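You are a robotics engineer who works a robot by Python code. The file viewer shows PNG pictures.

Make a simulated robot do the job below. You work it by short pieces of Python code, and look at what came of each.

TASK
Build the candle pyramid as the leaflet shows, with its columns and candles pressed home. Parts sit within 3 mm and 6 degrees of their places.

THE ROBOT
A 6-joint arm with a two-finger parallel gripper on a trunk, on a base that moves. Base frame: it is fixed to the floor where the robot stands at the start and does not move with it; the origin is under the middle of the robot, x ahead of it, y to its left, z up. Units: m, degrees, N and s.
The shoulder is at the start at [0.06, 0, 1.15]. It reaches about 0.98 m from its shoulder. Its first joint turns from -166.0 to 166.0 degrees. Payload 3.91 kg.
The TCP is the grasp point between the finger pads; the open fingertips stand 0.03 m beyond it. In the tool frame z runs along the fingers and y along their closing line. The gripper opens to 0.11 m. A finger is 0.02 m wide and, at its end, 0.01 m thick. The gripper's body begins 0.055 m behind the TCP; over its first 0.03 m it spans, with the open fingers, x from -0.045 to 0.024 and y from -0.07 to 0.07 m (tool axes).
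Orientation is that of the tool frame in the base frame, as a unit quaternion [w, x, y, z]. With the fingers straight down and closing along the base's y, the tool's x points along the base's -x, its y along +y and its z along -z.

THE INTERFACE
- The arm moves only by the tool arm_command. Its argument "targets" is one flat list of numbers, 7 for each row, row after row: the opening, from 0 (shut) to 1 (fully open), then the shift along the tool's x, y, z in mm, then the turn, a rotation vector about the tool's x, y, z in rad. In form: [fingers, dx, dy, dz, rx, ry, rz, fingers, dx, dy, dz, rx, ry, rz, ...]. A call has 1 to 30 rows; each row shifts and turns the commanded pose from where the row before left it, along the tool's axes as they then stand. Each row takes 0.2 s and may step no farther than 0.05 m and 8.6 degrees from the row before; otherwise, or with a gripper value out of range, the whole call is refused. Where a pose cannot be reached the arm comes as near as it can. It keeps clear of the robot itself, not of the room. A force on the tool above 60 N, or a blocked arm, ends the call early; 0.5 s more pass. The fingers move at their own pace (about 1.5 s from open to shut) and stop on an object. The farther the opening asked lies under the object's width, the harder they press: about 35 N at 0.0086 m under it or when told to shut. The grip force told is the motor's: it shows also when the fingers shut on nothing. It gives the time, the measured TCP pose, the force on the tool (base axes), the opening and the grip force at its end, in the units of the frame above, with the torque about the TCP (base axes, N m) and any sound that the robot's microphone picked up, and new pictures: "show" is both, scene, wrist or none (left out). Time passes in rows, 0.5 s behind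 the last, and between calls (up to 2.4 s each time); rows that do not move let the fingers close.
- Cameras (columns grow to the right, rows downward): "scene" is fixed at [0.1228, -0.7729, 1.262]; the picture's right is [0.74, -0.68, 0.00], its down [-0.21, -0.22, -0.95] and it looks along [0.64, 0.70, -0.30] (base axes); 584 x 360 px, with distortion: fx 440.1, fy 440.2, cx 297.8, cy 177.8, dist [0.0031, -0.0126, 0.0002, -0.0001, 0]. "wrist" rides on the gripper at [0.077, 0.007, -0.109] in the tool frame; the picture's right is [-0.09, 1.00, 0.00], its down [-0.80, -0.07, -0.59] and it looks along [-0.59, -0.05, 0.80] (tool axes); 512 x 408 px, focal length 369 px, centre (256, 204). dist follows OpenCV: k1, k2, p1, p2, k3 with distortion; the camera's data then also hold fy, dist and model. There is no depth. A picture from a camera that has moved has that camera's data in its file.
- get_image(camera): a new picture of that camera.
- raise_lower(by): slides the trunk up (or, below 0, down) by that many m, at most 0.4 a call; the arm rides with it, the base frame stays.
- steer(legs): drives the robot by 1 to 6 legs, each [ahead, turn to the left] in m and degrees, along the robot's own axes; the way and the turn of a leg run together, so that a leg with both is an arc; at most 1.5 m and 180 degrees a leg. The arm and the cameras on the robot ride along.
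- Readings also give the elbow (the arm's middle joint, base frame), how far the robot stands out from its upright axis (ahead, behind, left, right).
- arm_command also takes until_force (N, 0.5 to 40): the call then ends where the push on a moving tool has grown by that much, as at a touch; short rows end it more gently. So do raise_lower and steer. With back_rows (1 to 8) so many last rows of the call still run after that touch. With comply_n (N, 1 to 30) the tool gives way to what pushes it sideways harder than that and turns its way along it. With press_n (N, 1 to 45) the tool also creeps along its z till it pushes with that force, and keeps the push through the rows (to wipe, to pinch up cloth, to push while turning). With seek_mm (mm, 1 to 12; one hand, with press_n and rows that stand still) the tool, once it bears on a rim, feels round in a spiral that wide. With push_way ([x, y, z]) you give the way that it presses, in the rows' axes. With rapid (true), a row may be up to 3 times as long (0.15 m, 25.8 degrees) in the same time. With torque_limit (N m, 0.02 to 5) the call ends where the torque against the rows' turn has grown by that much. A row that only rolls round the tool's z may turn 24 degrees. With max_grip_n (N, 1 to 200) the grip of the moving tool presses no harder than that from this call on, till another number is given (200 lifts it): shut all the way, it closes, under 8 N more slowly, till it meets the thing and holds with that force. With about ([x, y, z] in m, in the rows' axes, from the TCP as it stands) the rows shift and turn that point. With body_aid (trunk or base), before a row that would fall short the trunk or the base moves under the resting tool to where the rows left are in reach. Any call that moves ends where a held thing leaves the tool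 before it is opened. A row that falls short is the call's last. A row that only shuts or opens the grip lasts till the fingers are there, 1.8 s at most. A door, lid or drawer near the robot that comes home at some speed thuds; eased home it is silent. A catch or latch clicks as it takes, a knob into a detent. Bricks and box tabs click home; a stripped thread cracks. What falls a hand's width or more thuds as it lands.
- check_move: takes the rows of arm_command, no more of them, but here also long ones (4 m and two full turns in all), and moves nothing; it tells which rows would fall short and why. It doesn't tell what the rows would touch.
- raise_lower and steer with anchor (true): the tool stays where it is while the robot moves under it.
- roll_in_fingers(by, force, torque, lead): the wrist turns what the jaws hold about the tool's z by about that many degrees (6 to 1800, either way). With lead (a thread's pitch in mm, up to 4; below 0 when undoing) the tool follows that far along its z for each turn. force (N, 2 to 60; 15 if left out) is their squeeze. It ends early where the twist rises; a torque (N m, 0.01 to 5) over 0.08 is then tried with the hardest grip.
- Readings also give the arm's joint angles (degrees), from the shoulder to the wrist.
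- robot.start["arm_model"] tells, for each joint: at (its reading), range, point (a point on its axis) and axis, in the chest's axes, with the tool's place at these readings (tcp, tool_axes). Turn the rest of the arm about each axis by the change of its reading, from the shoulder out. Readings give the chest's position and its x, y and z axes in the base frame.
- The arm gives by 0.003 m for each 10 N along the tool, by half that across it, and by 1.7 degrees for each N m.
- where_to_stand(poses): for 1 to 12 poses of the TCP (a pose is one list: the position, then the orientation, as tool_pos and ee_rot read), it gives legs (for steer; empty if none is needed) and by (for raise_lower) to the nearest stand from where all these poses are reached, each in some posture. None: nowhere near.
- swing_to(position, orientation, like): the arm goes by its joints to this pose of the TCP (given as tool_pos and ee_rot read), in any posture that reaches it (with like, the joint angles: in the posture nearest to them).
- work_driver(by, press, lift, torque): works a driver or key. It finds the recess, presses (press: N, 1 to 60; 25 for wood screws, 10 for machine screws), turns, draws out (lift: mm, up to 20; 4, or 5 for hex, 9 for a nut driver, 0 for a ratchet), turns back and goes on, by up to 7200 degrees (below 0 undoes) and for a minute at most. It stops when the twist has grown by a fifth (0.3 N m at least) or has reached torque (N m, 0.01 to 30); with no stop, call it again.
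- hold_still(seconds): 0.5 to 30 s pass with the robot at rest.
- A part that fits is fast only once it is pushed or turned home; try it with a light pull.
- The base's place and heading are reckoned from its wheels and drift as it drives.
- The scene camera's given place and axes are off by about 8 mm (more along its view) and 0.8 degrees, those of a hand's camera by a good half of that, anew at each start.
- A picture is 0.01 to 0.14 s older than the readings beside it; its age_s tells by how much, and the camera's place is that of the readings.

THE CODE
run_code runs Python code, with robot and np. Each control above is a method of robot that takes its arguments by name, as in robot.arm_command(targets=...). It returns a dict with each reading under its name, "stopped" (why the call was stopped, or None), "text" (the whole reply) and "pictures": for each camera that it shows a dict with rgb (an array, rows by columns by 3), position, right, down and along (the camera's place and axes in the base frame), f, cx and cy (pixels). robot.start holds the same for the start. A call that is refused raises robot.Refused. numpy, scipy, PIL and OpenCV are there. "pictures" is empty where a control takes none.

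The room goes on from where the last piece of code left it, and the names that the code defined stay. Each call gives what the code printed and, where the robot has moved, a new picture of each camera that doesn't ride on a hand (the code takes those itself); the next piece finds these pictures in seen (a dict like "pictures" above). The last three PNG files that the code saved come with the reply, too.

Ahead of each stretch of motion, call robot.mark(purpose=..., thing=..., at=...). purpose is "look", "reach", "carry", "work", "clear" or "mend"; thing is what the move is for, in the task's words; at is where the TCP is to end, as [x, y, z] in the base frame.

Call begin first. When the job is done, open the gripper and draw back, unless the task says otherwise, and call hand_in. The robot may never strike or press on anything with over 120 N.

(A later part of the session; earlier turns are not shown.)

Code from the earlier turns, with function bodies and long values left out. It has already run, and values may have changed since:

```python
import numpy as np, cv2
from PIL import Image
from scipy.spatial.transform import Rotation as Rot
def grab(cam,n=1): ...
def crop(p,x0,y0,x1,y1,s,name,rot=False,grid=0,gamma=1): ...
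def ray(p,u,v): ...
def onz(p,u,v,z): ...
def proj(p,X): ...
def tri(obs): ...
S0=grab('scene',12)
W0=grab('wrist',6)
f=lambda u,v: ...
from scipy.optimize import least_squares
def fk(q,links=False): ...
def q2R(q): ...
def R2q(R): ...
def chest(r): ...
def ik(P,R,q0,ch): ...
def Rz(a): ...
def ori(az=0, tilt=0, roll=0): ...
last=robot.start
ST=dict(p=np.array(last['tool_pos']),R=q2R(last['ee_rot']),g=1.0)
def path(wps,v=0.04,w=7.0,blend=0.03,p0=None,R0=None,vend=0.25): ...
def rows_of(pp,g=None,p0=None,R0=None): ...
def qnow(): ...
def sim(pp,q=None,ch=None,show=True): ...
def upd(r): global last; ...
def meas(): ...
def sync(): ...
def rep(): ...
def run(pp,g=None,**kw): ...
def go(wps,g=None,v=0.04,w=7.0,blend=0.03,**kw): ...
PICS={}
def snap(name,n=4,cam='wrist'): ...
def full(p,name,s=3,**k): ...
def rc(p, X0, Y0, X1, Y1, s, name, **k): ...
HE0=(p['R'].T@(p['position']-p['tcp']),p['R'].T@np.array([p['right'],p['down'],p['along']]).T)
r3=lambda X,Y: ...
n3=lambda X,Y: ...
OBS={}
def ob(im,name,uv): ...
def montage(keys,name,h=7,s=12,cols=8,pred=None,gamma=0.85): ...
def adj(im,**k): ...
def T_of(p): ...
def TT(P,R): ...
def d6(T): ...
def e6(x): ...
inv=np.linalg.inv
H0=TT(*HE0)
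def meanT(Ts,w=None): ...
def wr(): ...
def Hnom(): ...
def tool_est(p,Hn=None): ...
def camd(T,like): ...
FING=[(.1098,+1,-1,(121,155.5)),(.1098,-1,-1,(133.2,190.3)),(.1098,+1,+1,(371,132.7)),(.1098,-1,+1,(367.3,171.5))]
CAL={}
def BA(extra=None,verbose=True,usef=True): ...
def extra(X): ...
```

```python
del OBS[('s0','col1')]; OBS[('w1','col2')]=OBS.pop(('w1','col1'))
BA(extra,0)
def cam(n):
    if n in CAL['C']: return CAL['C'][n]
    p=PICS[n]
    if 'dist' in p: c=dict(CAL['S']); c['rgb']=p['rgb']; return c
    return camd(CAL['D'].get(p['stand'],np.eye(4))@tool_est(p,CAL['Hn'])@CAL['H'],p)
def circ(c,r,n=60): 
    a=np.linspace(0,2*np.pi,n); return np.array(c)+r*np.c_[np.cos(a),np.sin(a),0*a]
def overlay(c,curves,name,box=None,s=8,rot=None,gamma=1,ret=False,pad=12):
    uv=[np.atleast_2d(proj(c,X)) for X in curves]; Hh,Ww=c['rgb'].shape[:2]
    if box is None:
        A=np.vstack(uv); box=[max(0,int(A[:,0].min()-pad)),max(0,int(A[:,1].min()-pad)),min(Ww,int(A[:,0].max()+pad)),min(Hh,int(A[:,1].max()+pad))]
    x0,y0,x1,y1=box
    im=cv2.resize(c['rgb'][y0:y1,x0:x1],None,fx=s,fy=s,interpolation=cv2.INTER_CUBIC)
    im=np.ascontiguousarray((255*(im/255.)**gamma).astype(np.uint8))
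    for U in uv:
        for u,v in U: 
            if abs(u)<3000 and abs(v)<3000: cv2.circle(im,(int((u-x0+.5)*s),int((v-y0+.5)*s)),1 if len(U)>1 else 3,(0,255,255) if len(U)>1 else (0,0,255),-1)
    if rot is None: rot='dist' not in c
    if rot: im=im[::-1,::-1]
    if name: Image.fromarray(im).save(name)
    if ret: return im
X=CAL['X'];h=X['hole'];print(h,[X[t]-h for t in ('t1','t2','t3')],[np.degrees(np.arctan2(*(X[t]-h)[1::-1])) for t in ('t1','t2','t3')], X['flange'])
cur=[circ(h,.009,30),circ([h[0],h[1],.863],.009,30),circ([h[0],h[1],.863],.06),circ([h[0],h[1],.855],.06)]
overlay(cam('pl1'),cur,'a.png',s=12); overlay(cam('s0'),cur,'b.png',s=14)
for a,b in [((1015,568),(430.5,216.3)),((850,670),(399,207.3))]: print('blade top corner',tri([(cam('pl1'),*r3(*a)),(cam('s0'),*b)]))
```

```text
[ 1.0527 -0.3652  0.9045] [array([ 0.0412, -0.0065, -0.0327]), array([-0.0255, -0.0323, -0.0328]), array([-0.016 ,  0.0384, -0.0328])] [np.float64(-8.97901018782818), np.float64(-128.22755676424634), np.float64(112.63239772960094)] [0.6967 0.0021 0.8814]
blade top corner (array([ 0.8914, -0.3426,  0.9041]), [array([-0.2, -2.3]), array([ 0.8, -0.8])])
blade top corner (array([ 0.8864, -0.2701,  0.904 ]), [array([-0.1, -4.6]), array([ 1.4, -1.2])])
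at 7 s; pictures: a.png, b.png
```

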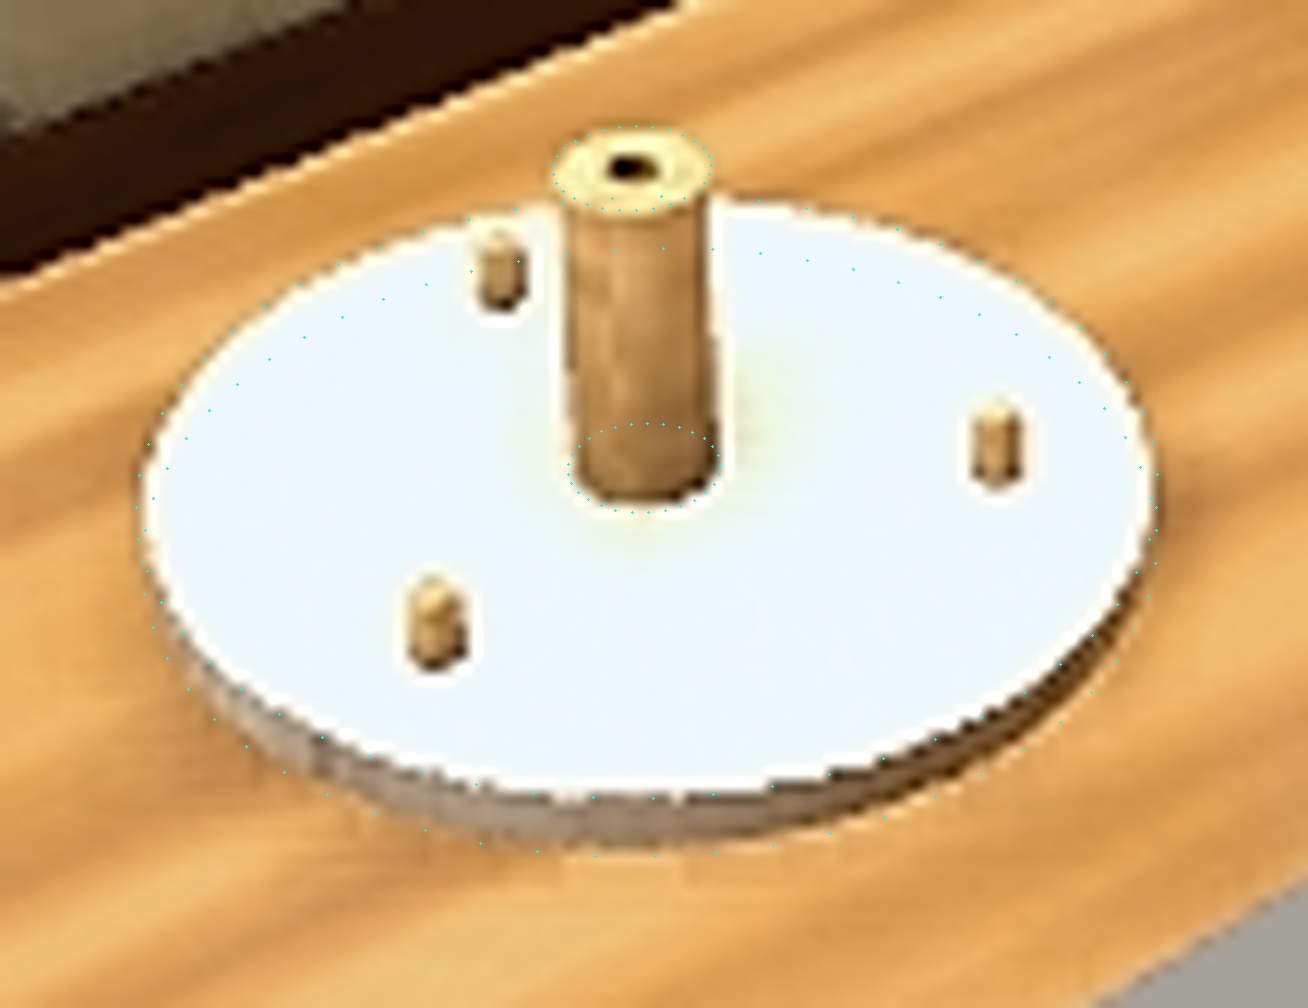

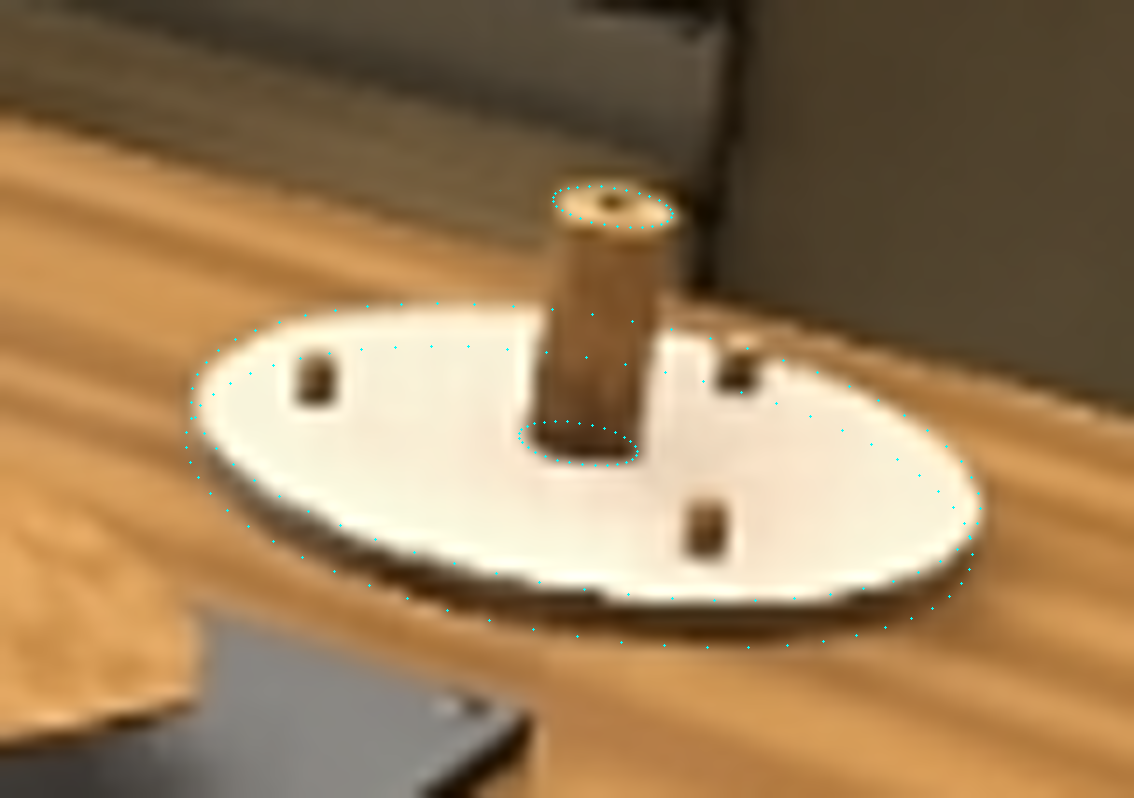

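```python
def tcp_for(G,R,d=0.018): return np.array(G)-d*R[:,2]
Rp=ori(-42,42); G=np.array([1.0527,-0.3652,0.893]); Pg=tcp_for(G,Rp)
pre=Pg-0.035*Rp[:,2]+[0,0,0.02]
pp=path([(pre,Rp)]); Q=sim(pp); sim(path([(pre,Rp),(Pg,Rp)]))
print('cam at grasp',Pg+Rp@CAL['H'][:3,3])
print(robot.check_move(targets=np.ravel(rows_of([(pre,Rp),(Pg,Rp)])).tolist())['text'])
```

```text
n 10 maxerr 0.0000 max step [0. 6. 9. 5. 2. 6.] 
 min [ 19.  24.  54. -39.  18.  17.] max [ 20.  68. 108.  -9.  24.  53.] end [ 20.  68.  54. -39.  23.  53.] min|q5| 18
n 11 maxerr 0.0000 max step [ 0.  7. 10.  5.  2.  6.] 
 min [ 19.  24.  42. -39.  18.  17.] max [ 21.  77. 108.  -9.  25.  53.] end [ 21.  77.  42. -34.  25.  48.] min|q5| 18
cam at grasp [ 0.9462 -0.2538  0.9365]
every row is in reach
at 7 s; pictures: scene
```

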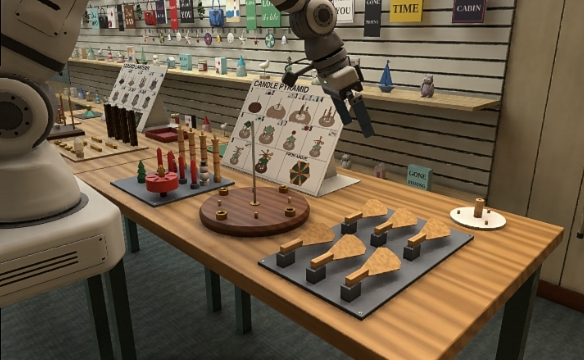

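```python
robot.mark(purpose='reach',thing='turntable',at=Pg.tolist())
run(pp,0.45)
def snap(name,n=4,cam='wrist'):
    p=grab(cam,n); p['tcp'],p['R']=meas(); p['stand']=STAND; p['cmd']=TT(ST['p'],ST['R']); p['w']=last['grip_width']; p['q']=qnow(); PICS[name]=p; return p
STAND=1
p=snap('pl2'); snap('s_pl2',6,'scene')
cur=[circ(h,.009,30),circ([h[0],h[1],.8635],.009,30),circ([h[0],h[1],.8635],.06,120)]+[X[t] for t in ('t1','t2','t3','tcorner','hole')]
overlay(cam('pl2'),cur,'a.png',box=(60,0,460,280),s=4)
crop(PICS['s_pl2'],380,110,540,250,8,'b.png')
```

```text
t 9.7 pos [ 1.0268 -0.3413  0.9518] err mm [ 0.5  0.2 -0.6] rot [-0.2  -0.07  0.27] F [-0.6, 0.4, 0.7] T [0.01, 0.01, 0.01] w 0.0494 0.0 q [ 20.5  67.7  54.2 -39.5  22.8  53.4] stop None
   joints allow a turn about the tool's z of: [120.0, -220.0]
at 10 s; pictures: scene, a.png, b.png
```

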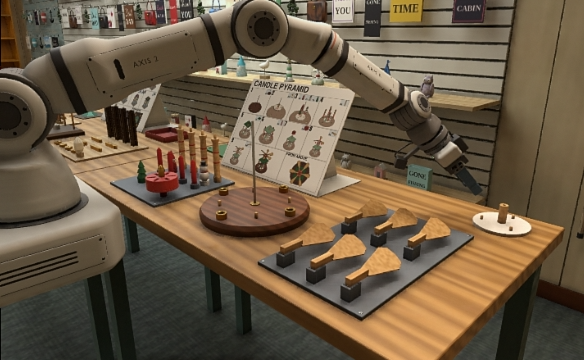

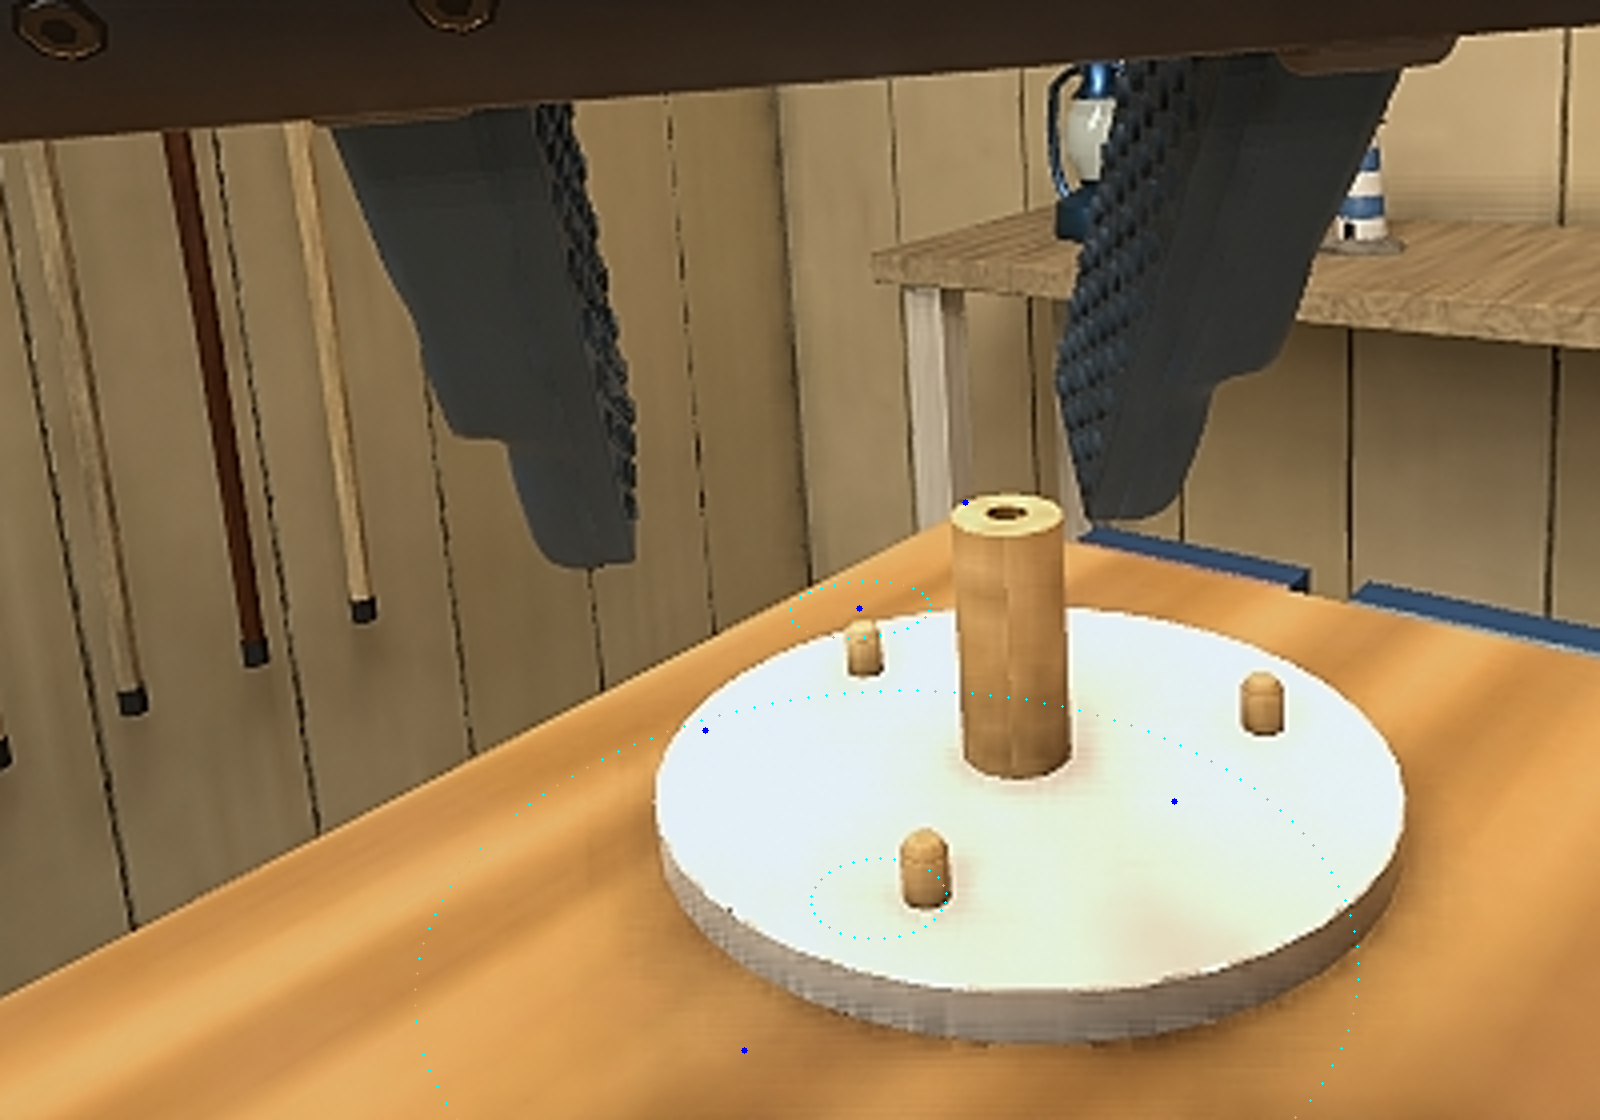

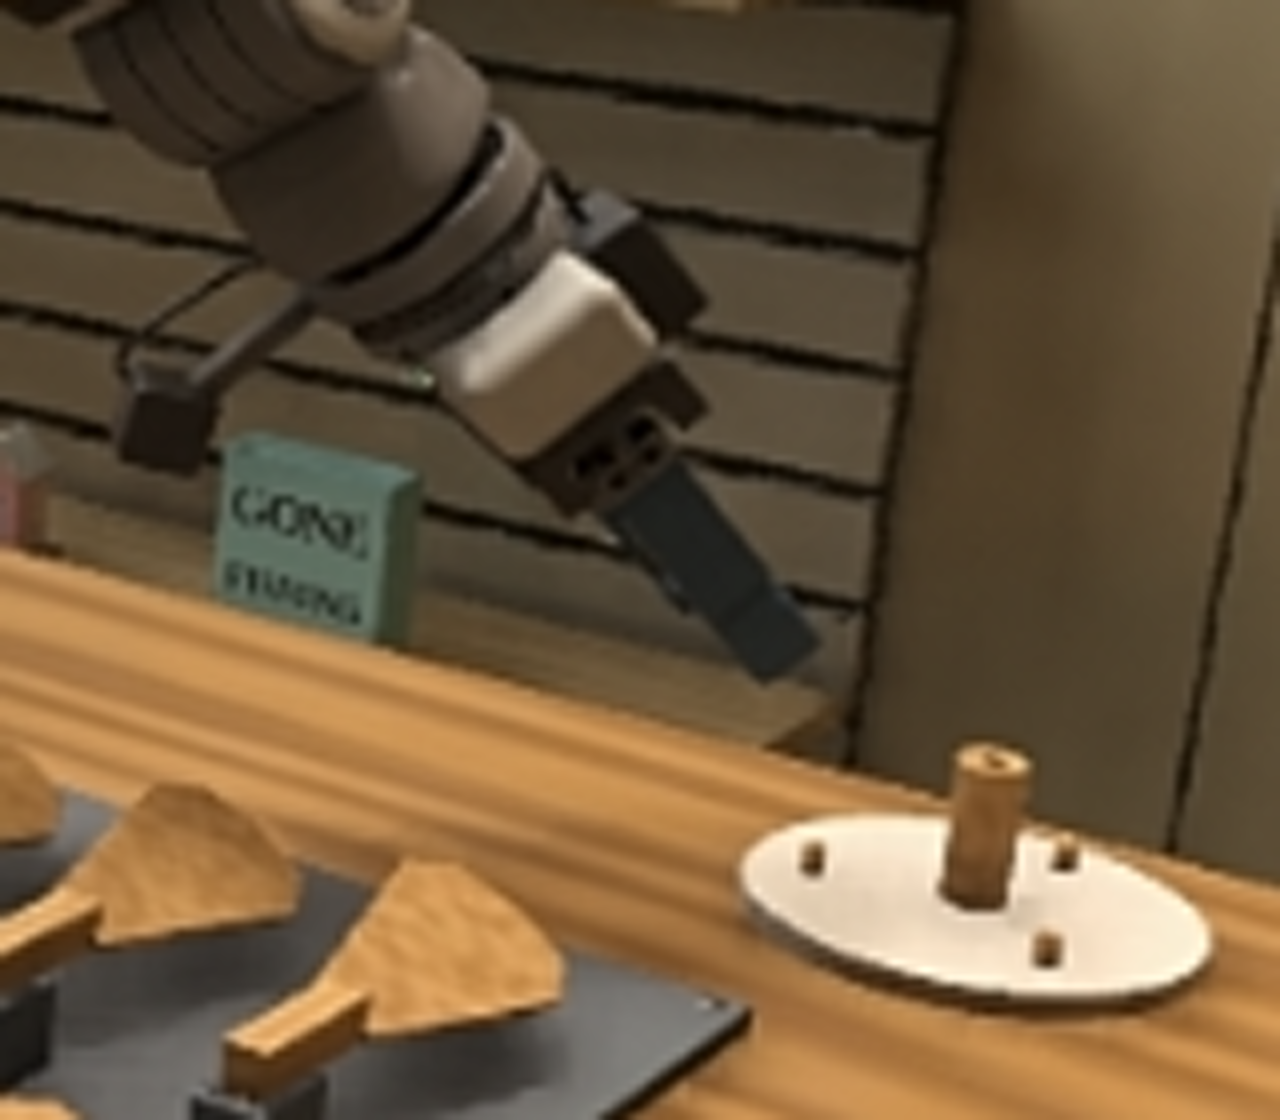

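```python
print(last['text'])
r4=lambda X,Y:(459.5-X/4,279.5-Y/4)
for n,a in dict(hole_b=(1007,513),t1_b=(863,624),t2_b=(1262,678),t3_b=(924,836)).items(): ob('pl2',n,r4(*a))
s8=lambda X,Y:(379.5+X/8,109.5+Y/8)
PICS['s0b']=PICS['s_pl2']
for n,a in dict(hole_b=(994,761),t1_b=(1066,837),t2_b=(1048,931),t3_b=(815,842)).items():
    print(n,tri([(cam('pl2'),*OBS[('pl2',n)]),(cam('s_pl2'),*s8(*a))]),onz(cam('pl2'),*OBS[('pl2',n)],0.9045 if n=='hole_b' else 0.8717))
s=grab('scene',6)
d=np.abs(s['rgb'].astype(int)-S0['rgb']).max(2); Image.fromarray(cv2.resize(np.clip(d*4,0,255).astype(np.uint8),None,fx=3,fy=3)).save('a.png')
print(np.abs(s['rgb'].astype(int)-PICS['s_pl2']['rgb']).max())
a=crop(PICS['pl2'],170,120,215,230,9,None or 'b.png',grid=10,gamma=.7);b=crop(PICS['pl2'],280,120,325,230,9,'b.png',grid=10,gamma=.7)
Image.fromarray(np.hstack([a,b])).save('b.png')
```

```text
time_s: 9.7
tool_pos: [1.0268, -0.3413, 0.9518]
ee_rot: [0.336, 0.332, 0.872, -0.129]
wrist_force: [-0.6, 0.4, 0.7]
ft_torque: [0.01, 0.01, 0.01]
grip_width: 0.0494
gripper_force: 0.0
joint angles: [20.5, 67.7, 0.0, 54.2, -39.5, 22.8, 53.4]
elbow: [0.6096, -0.1336, 1.2638]
joints allow a turn about the tool's z of: [120.0, -220.0]
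trunk travel left (down, up): [-0.575, 0.035]
robot x, y, heading: [0.1907, -0.0022, 0.0]
stands out: [0.879, 0.26, 0.263, 0.388]
chest position: [0.191, 0.001, 1.1495]
chest axes: [[1.0, 0.0013, -0.0002], [-0.0013, 1.0, 0.0001], [0.0002, -0.0001, 1.0]]
hole_b (array([ 1.067 , -0.4142,  0.9012]), [array([0.6, 2. ]), array([-0.2,  0.5])]) [ 1.0588 -0.4041  0.9045]
t1_b (array([ 1.1074, -0.4217,  0.8693]), [array([0.4, 1.7]), array([-0.3,  0.5])]) [ 1.1013 -0.4157  0.8717]
t2_b (array([ 1.0401, -0.4451,  0.869 ]), [array([0.7, 2.2]), array([-0.4,  0.6])]) [ 1.0356 -0.4375  0.8717]
t3_b (array([ 1.0528, -0.3747,  0.8689]), [array([0.4, 1.6]), array([-0.2,  0.3])]) [ 1.0484 -0.3702  0.8717]
2
at 10 s; pictures: a.png, b.png
```

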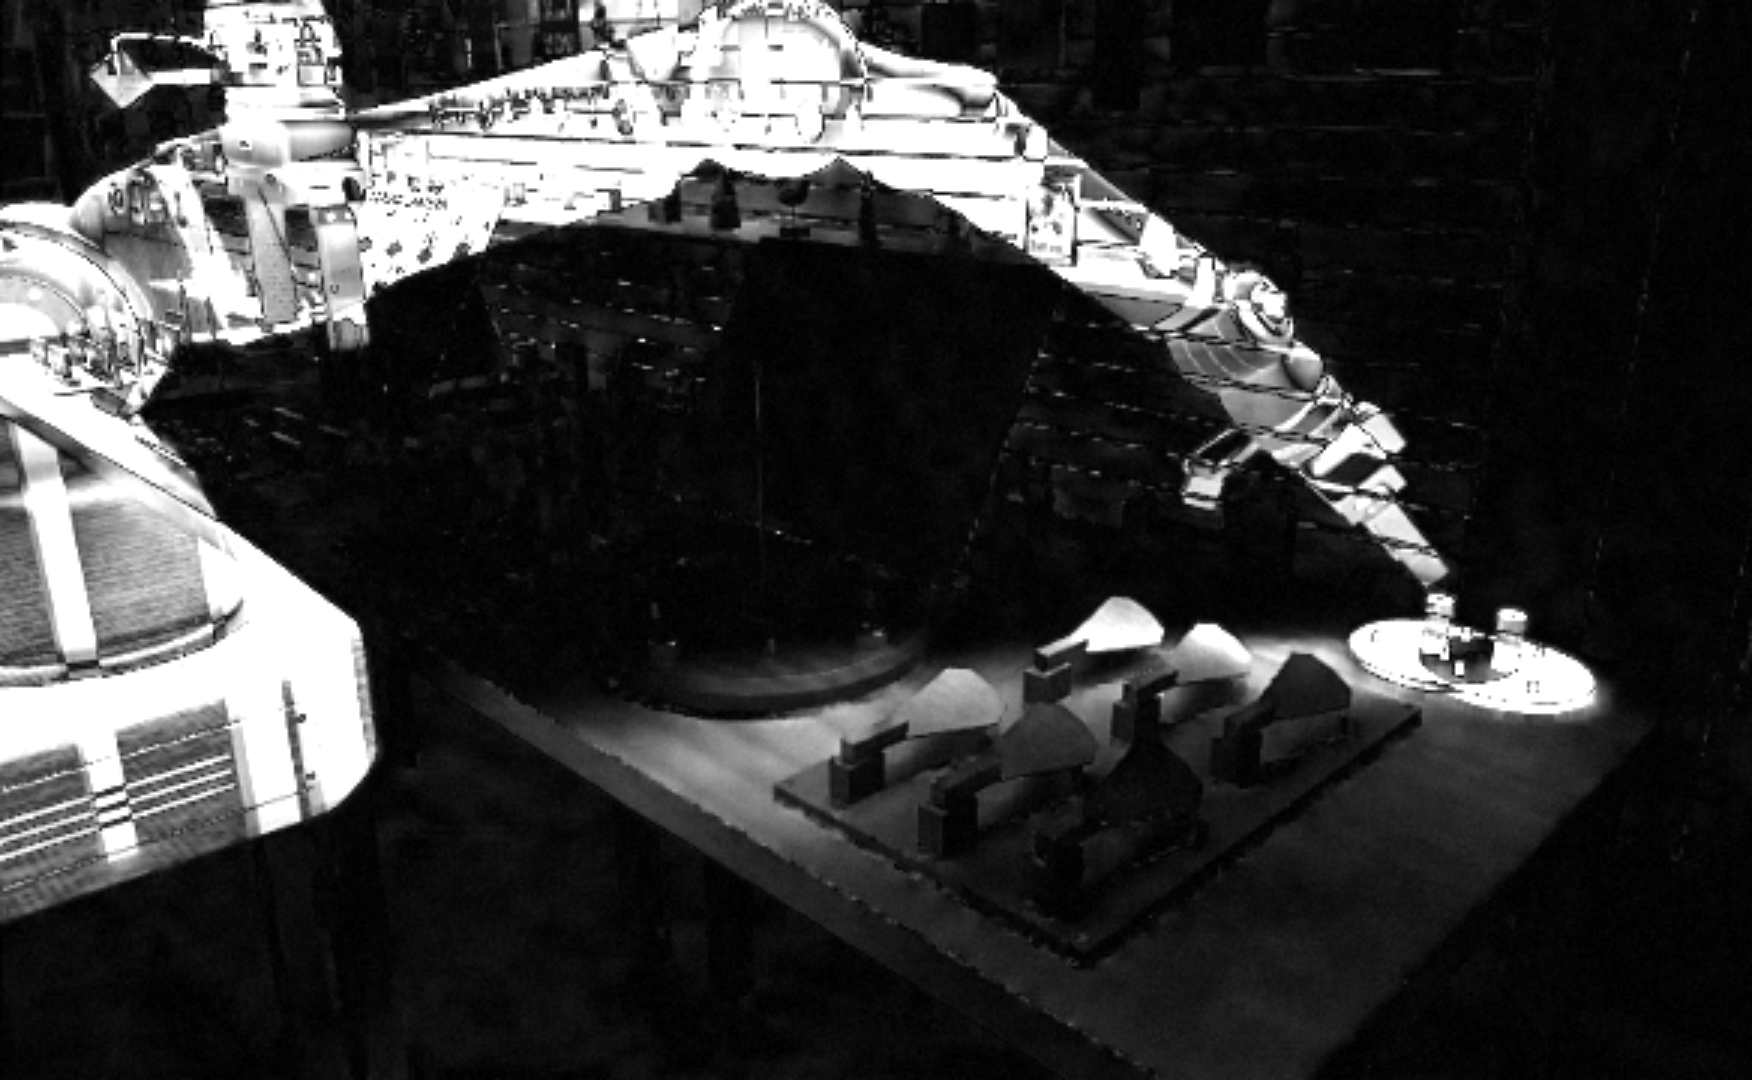

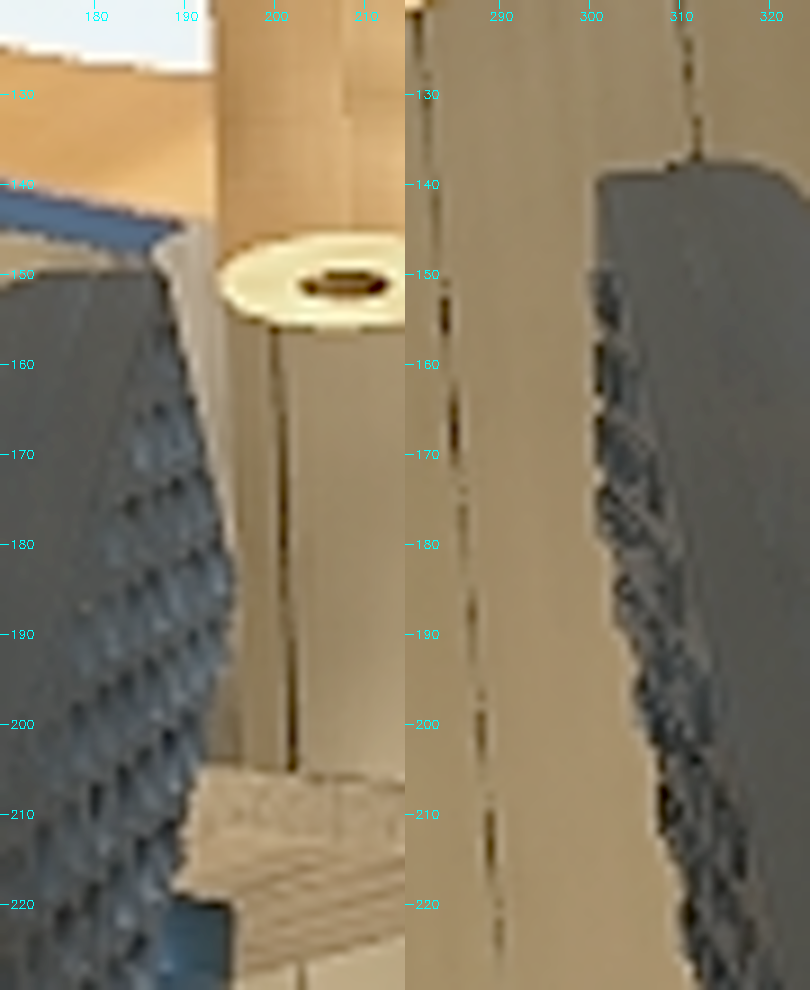

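```python
for n,a in dict(hole_b=(994,761),t1_b=(1066,837),t2_b=(1048,931),t3_b=(815,842)).items(): ob('s0',n,s8(*a))
FING+=[(.0494,1,-1,(187,149.5)),(.0494,-1,-1,(195.3,185.5)),(.0494,1,1,(300.6,138.8)),(.0494,-1,1,(301,177.5))]
ex0=extra
def extra(X):
    r=ex0(X)
    r+=[(X['hole_b'][2]-X['hole'][2])/.0002]+[(X[t+'_b'][2]-X[t][2])/.0005 for t in ('t1','t2','t3')]
    r+=list((sum(X[n+'_b'][:2] for n in ['t1','t2','t3'])/3-X['hole_b'][:2])/0.0003)
    r+=[(np.linalg.norm((X[t+'_b']-X['hole_b'])[:2])-np.linalg.norm((X[t]-X['hole'])[:2]))/.0003 for t in ('t1','t2','t3')]
    return r
BA(extra,2)
X=CAL['X'];h=X['hole_b'];print([np.degrees(np.arctan2(*(X[t+'_b']-h)[1::-1])) for t in ('t1','t2','t3')])
for az in (-30,-35,-42):
  for tl in (42,46):
    R=ori(az,tl); P=tcp_for(h-[0,0,.0115],R); print(az,tl,ik(P,R,qnow(),chest(last)),P+R@CAL['H'][:3,3])
```

```text
cost 29.62710298844714 he [  5.01  -0.51 -11.56  -0.01   0.11   0.64] sd [0.46 0.86 1.06 0.13 0.15 0.09] 
H pos [ 0.0841  0.0114 -0.1153] 
scene [ 5.45 -0.07 -4.43 -0.93 -0.04 -0.27] [3.3  3.19 3.24 0.15 0.17 0.07] fing [-0.3   0.27  0.05] stand [-1.42  0.53  0.07]
cupA [ 0.5949 -0.0171  0.8867] [0.9 0.9 1.8] {'w0': [0.0, -0.2], 'w1': [-0.4, -0.1], 's0': [-0.1, 0.0]}
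cupB [0.6807 0.1054 0.8866] [1.1 0.7 1.8] {'w0': [-0.0, -0.0], 'w1': [0.0, 0.4], 's0': [0.1, 0.1]}
cupC [0.8034 0.0194 0.8867] [1.4 0.9 1.8] {'w1': [-0.1, -0.0], 's0': [0.0, -0.0]}
cupD [ 0.7174 -0.1033  0.8868] [1.2 1.2 1.8] {'w1': [0.3, 0.0], 's0': [-0.1, 0.0]}
flange [0.6991 0.0011 0.8758] [1.1 0.9 1.9] {'w0': [-0.0, 0.1], 'w1': [0.2, -0.2], 's0': [0.1, -0.1]}
hole [ 1.0594 -0.3688  0.8981] [2.3 1.9 1.5] {'pl1': [-0.3, -0.1], 's0': [-0.1, 0.4]}
hole_b [ 1.0708 -0.4191  0.898 ] [1.8 2.2 1.5] {'pl2': [0.0, 0.1], 's0': [-0.1, -0.2]}
leafBR [ 0.8838 -0.0224  0.8486] [1.7 1.2 1.9] {'w1': [-0.1, 0.2], 'leaf1': [0.2, -0.3], 's0': [0.3, 1.0]}
pAB [0.6319 0.0484 0.8863] [1.  0.8 1.9] {'w0': [0.3, -0.0], 'w1': [-0.2, 0.1], 's0': [-0.1, 0.1]}
pDA [ 0.6521 -0.0659  0.8863] [1.1 1.1 1.9] {'w0': [-0.2, 0.2], 'w1': [0.1, -0.1], 's0': [-0.1, 0.2]}
sL1 [0.544  0.2052 0.8559] [1.1 1.  1.9] {'w0': [-0.1, -0.0], 's0': [-0.0, -0.6]}
sL2 [0.7774 0.2184 0.856 ] [1.6 1.1 1.9] {'w1': [-0.0, 0.1], 's0': [-0.3, 0.1]}
sR1 [ 0.5662 -0.1988  0.856 ] [1.1 1.6 1.9] {'w0': [0.0, -0.1], 's0': [0.1, -0.1]}
sR3 [ 0.9518 -0.4045  0.8561] [1.8 2.  1.9] {'pl1': [0.1, 0.0], 's0': [-0.0, 0.5]}
shaft [0.6991 0.0011 1.0713] [1.1 0.8 1.5] {'w1': [-0.0, -0.0], 's0': [0.0, -0.1]}
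snow [0.7096 0.2471 0.9211] [1.4 1.2 2.2] {'w1': [0.0, -0.0], 's0': [0.1, -0.0]}
t1 [ 1.1011 -0.3753  0.8652] [2.6 2.  1.8] {'pl1': [0.2, -0.3], 's0': [0.3, -0.1]}
t1_b [ 1.1122 -0.4269  0.8653] [2.2 2.3 1.7] {'pl2': [-0.0, -0.0], 's0': [0.1, -0.0]}
t2 [ 1.0334 -0.4015  0.8651] [2.1 2.1 1.7] {'pl1': [0.1, -0.0], 's0': [0.1, -0.1]}
t2_b [ 1.0433 -0.4507  0.865 ] [1.5 2.4 1.7] {'pl2': [0.0, 0.1], 's0': [-0.1, 0.2]}
t3 [ 1.0434 -0.33    0.8651] [2.3 1.7 1.8] {'pl1': [0.2, -0.1], 's0': [0.2, -0.0]}
t3_b [ 1.057  -0.3795  0.8649] [1.9 2.  1.9] {'pl2': [-0.0, 0.0], 's0': [-0.0, -0.2]}
tcorner [ 1.1657 -0.5202  0.8481] [2.9 2.7 1.9] {'pl1': [-0.3, 0.4], 's0': [-0.2, -0.6]}
[array([-0.6, -0.2]), array([-0. ,  0.7]), array([-0.2,  0.1]), array([-0.3, -0.3]), array([ 0.3, -0.2]), array([0.4, 0.2]), array([-0. ,  0.3]), array([ 0.5, -0.7])]
[np.float64(-10.659918613946783), np.float64(-130.96790860349526), np.float64(109.242712643288)]
-30 42 (array([26.6595, 91.9003, 11.2424, -4.0165, 34.3322,  5.8232]), np.float64(0.020043825918654917)) [ 0.9451 -0.3334  0.9293]
-30 46 (array([26.6014, 86.52  , 24.0538, -6.2716, 23.5961,  8.1552]), np.float64(2.098548067823556e-06)) [ 0.9429 -0.332   0.9186]
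-35 42 (array([ 25.72  ,  91.9219,  11.242 , -10.8027,  34.8639,  15.7793]), np.float64(0.025940218686519665)) [ 0.9531 -0.3227  0.9293]
-35 46 (array([ 25.5558,  87.6016,  21.7684, -15.8376,  25.8773,  20.9522]), np.float64(2.5183574066207296e-06)) [ 0.9509 -0.3212  0.9186]
-42 42 (array([ 24.4646,  91.9783,  11.2411, -19.4495,  36.3398,  28.8642]), np.float64(0.04304752313317456)) [ 0.9657 -0.3091  0.9293]
-42 46 (array([ 24.1435,  92.6446,  11.2462, -23.5134,  33.6007,  32.5405]), np.float64(0.0056463937429707)) [ 0.9638 -0.3073  0.9186]
at 10 s; pictures: none, as the robot has not moved
```

```python
Tt=tool_est(PICS['pl2']); tp=lambda T,P:(np.atleast_2d(P)@T[:3,:3].T+T[:3,3])
Hc=Tt@CAL['H']
cube=np.array([[a,b,c] for a in(-.013,.013) for b in(-.013,.013) for c in (0,-.026)])
body=np.array([[a,b,c] for a in(-.045,.024) for b in(-.035,.035) for c in (-.055,-.085)])
overlay(cam('s_pl2'),list(tp(Hc,cube))+list(tp(Tt,[[a,b,.03] for a in(-.01,.01) for b in (-.025,.025)]))+list(tp(Tt,body)),'a.png',box=(380,110,540,250),s=8)
overlay(cam('pl1'),[np.array([x,y,.895]) for x in (.88,.90,.92) for y in (-.26,-.28,-.30,-.34,-.36,-.38)],'b.png',box=(100,0,330,150),s=6)
overlay(cam('s0'),[np.array([x,y,.895]) for x in (.88,.90,.92) for y in (-.26,-.28,-.30,-.34,-.36,-.38)],'c.png',box=(360,190,480,260),s=12)
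```

```text
at 10 s; pictures: a.png, b.png, c.png
```

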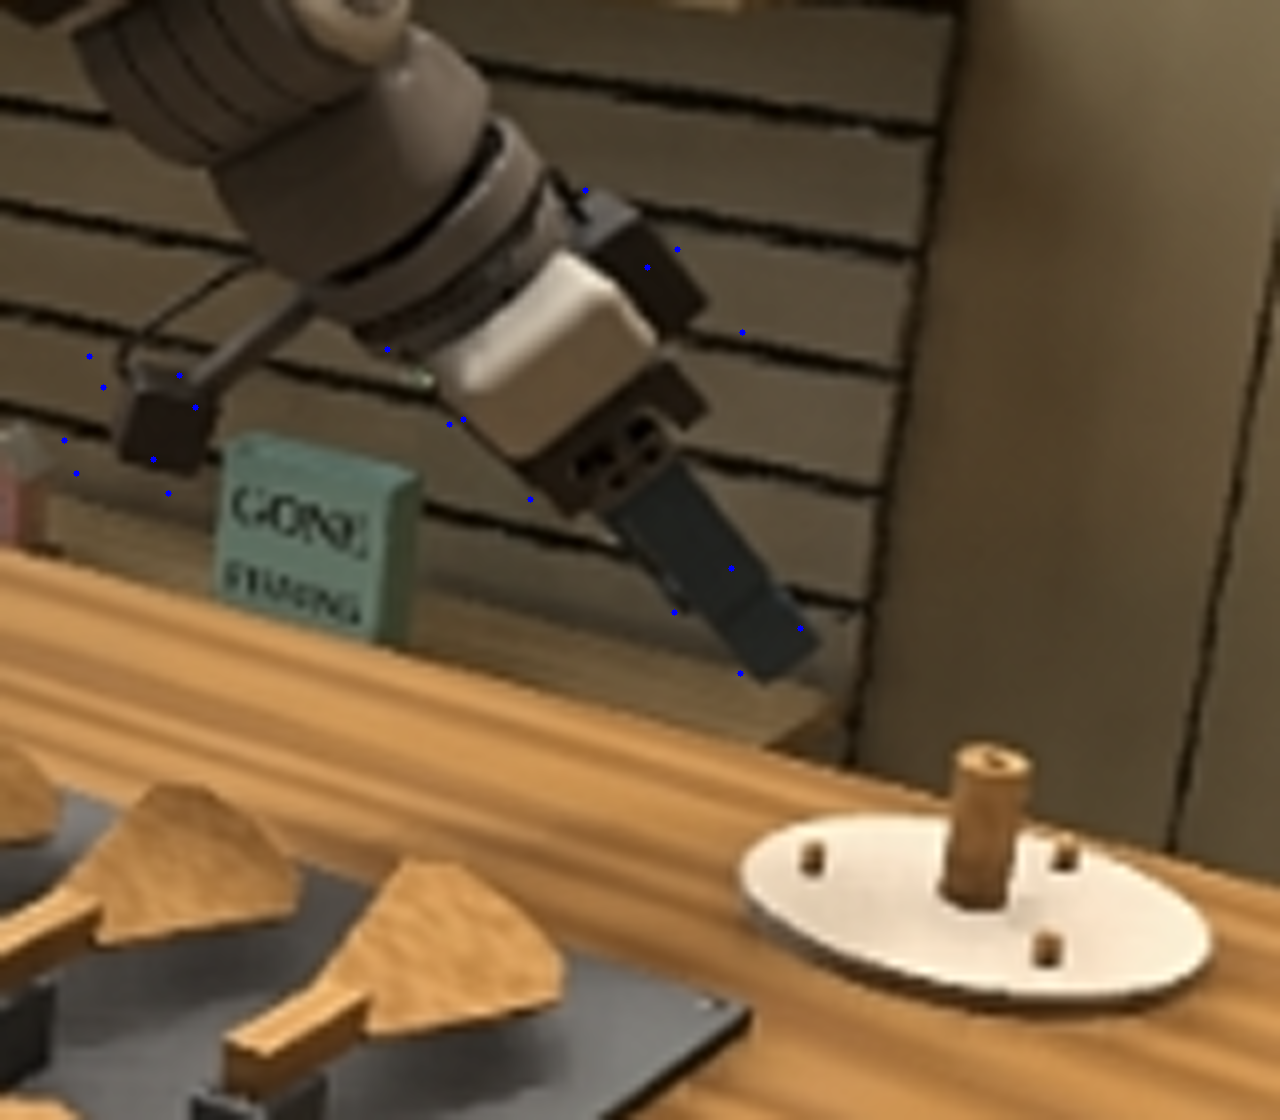

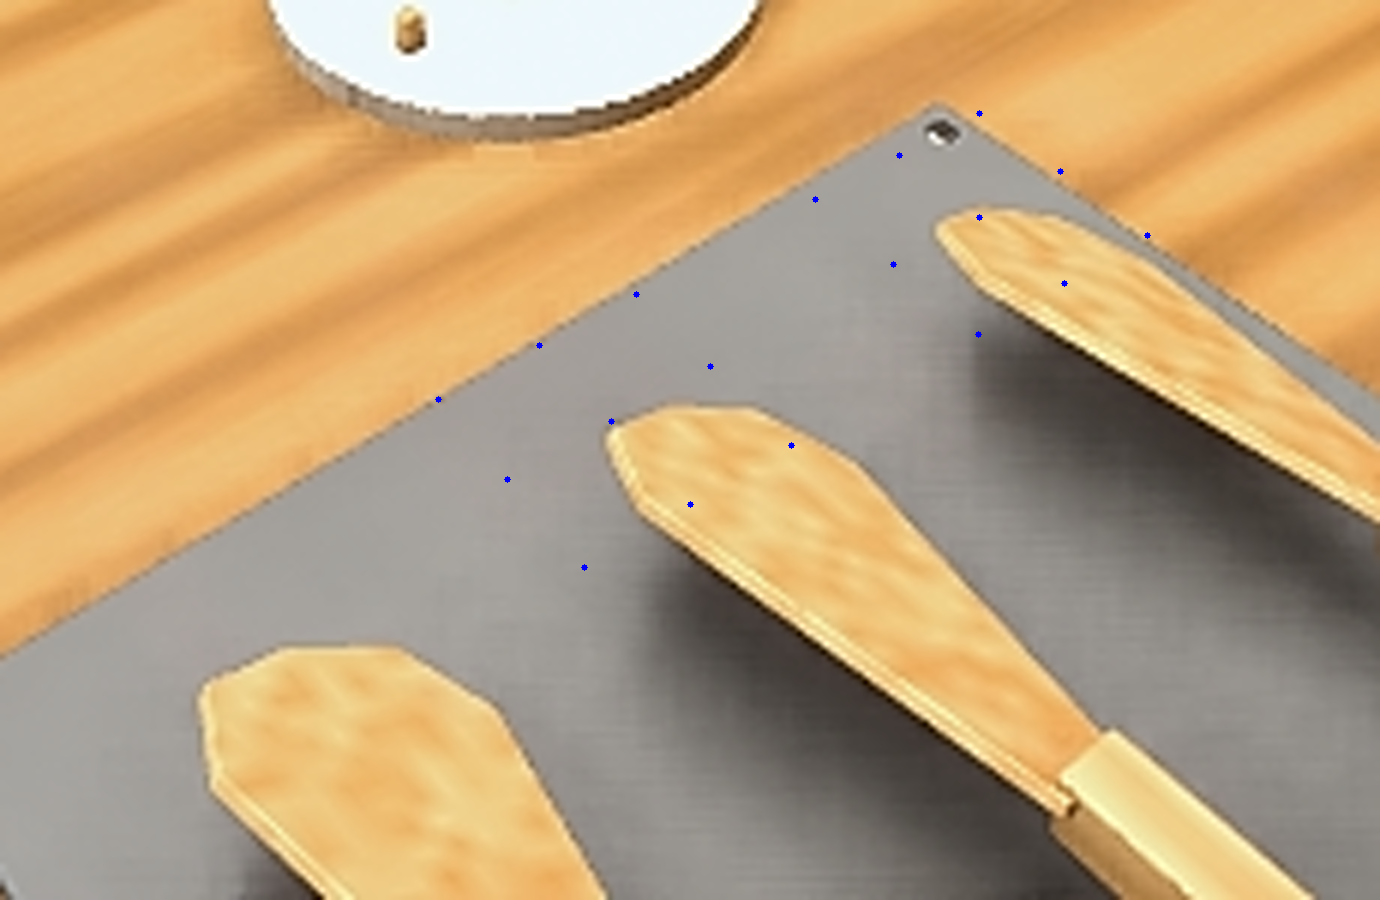

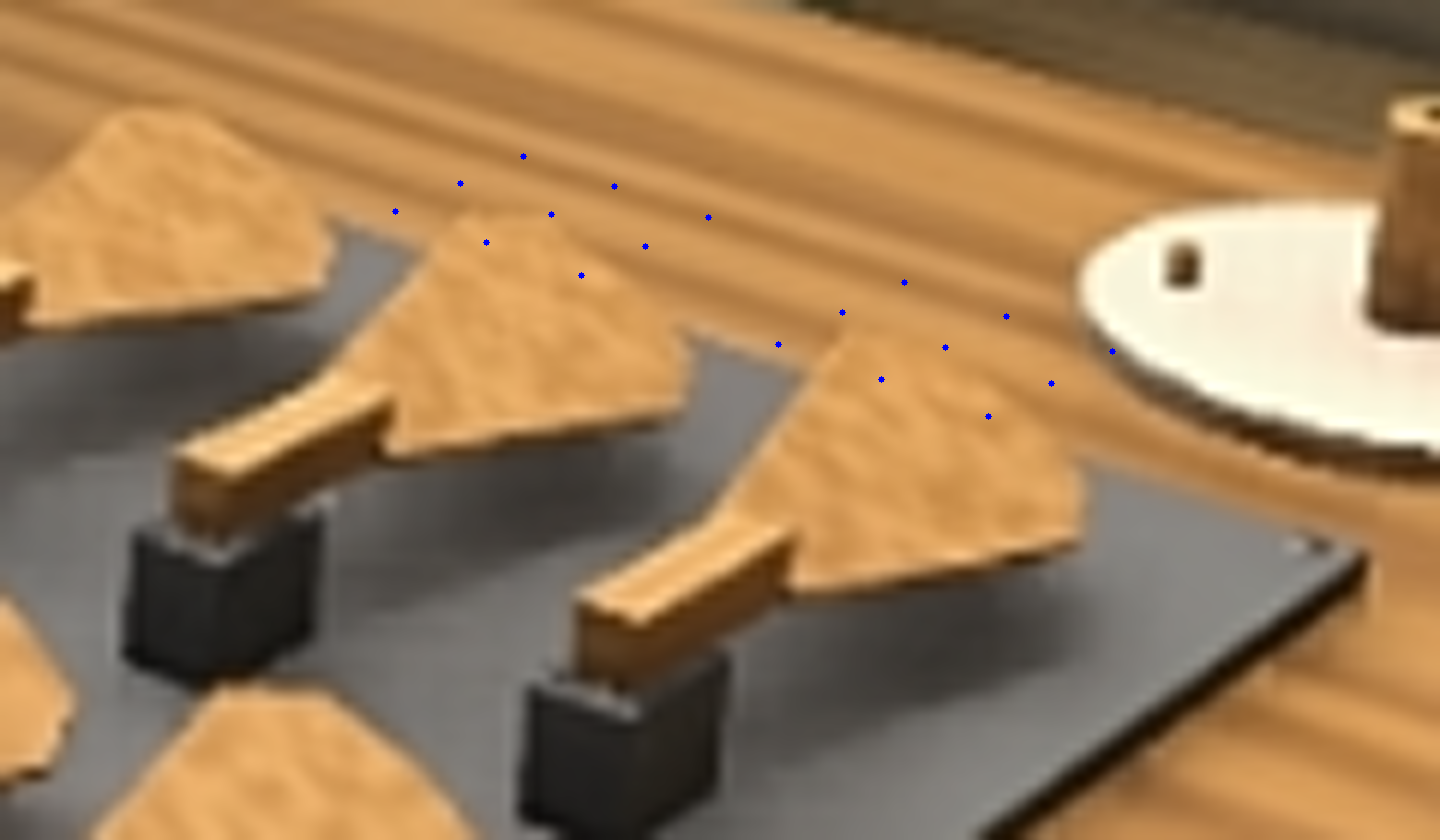

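```python
Rp=ori(-35,46); G=np.array([h[0],h[1],0.887]); Pg=tcp_for(G,Rp,0.0175)
pp=path([(Pg-0.03*Rp[:,2]+[0,0,.008],Rp),(Pg,Rp)],v=0.02,blend=0.01); sim(pp)
robot.mark(purpose='reach',thing='turntable',at=Pg.tolist())
run(pp,0.36)
p=snap('pl3'); 
cur=[circ(h,.009,30),circ([h[0],h[1],h[2]-.04],.009,30),circ([h[0],h[1],h[2]-.04],.06,120)]+[X[t] for t in ('t1_b','t2_b','t3_b','hole_b')]
overlay(cam('pl3'),cur,'a.png',box=(60,0,460,280),s=4)
snap('s_pl3',4,'scene'); overlay(cam('s_pl3'),cur,'b.png',box=(400,130,560,260),s=8)
```

```text
n 7 maxerr 0.0000 max step [1. 5. 8. 6. 3. 8.] 
 min [ 20.  68.  21. -40.  18.  21.] max [ 26.  88.  54. -16.  26.  53.] end [ 26.  88.  21. -16.  26.  21.] min|q5| 18
t 11.8 pos [ 1.0614 -0.4119  0.9005] err mm [0.9 0.  1.3] rot [-0.09 -0.    0.07] F [-0.1, -0.3, 1.5] T [0.0, 0.02, 0.02] w 0.0399 0.0 q [ 25.5  88.4  19.9 -15.4  27.   20.4] stop None
   joints allow a turn about the tool's z of: [150.0, -190.0]
at 12 s; pictures: scene, a.png, b.png
```

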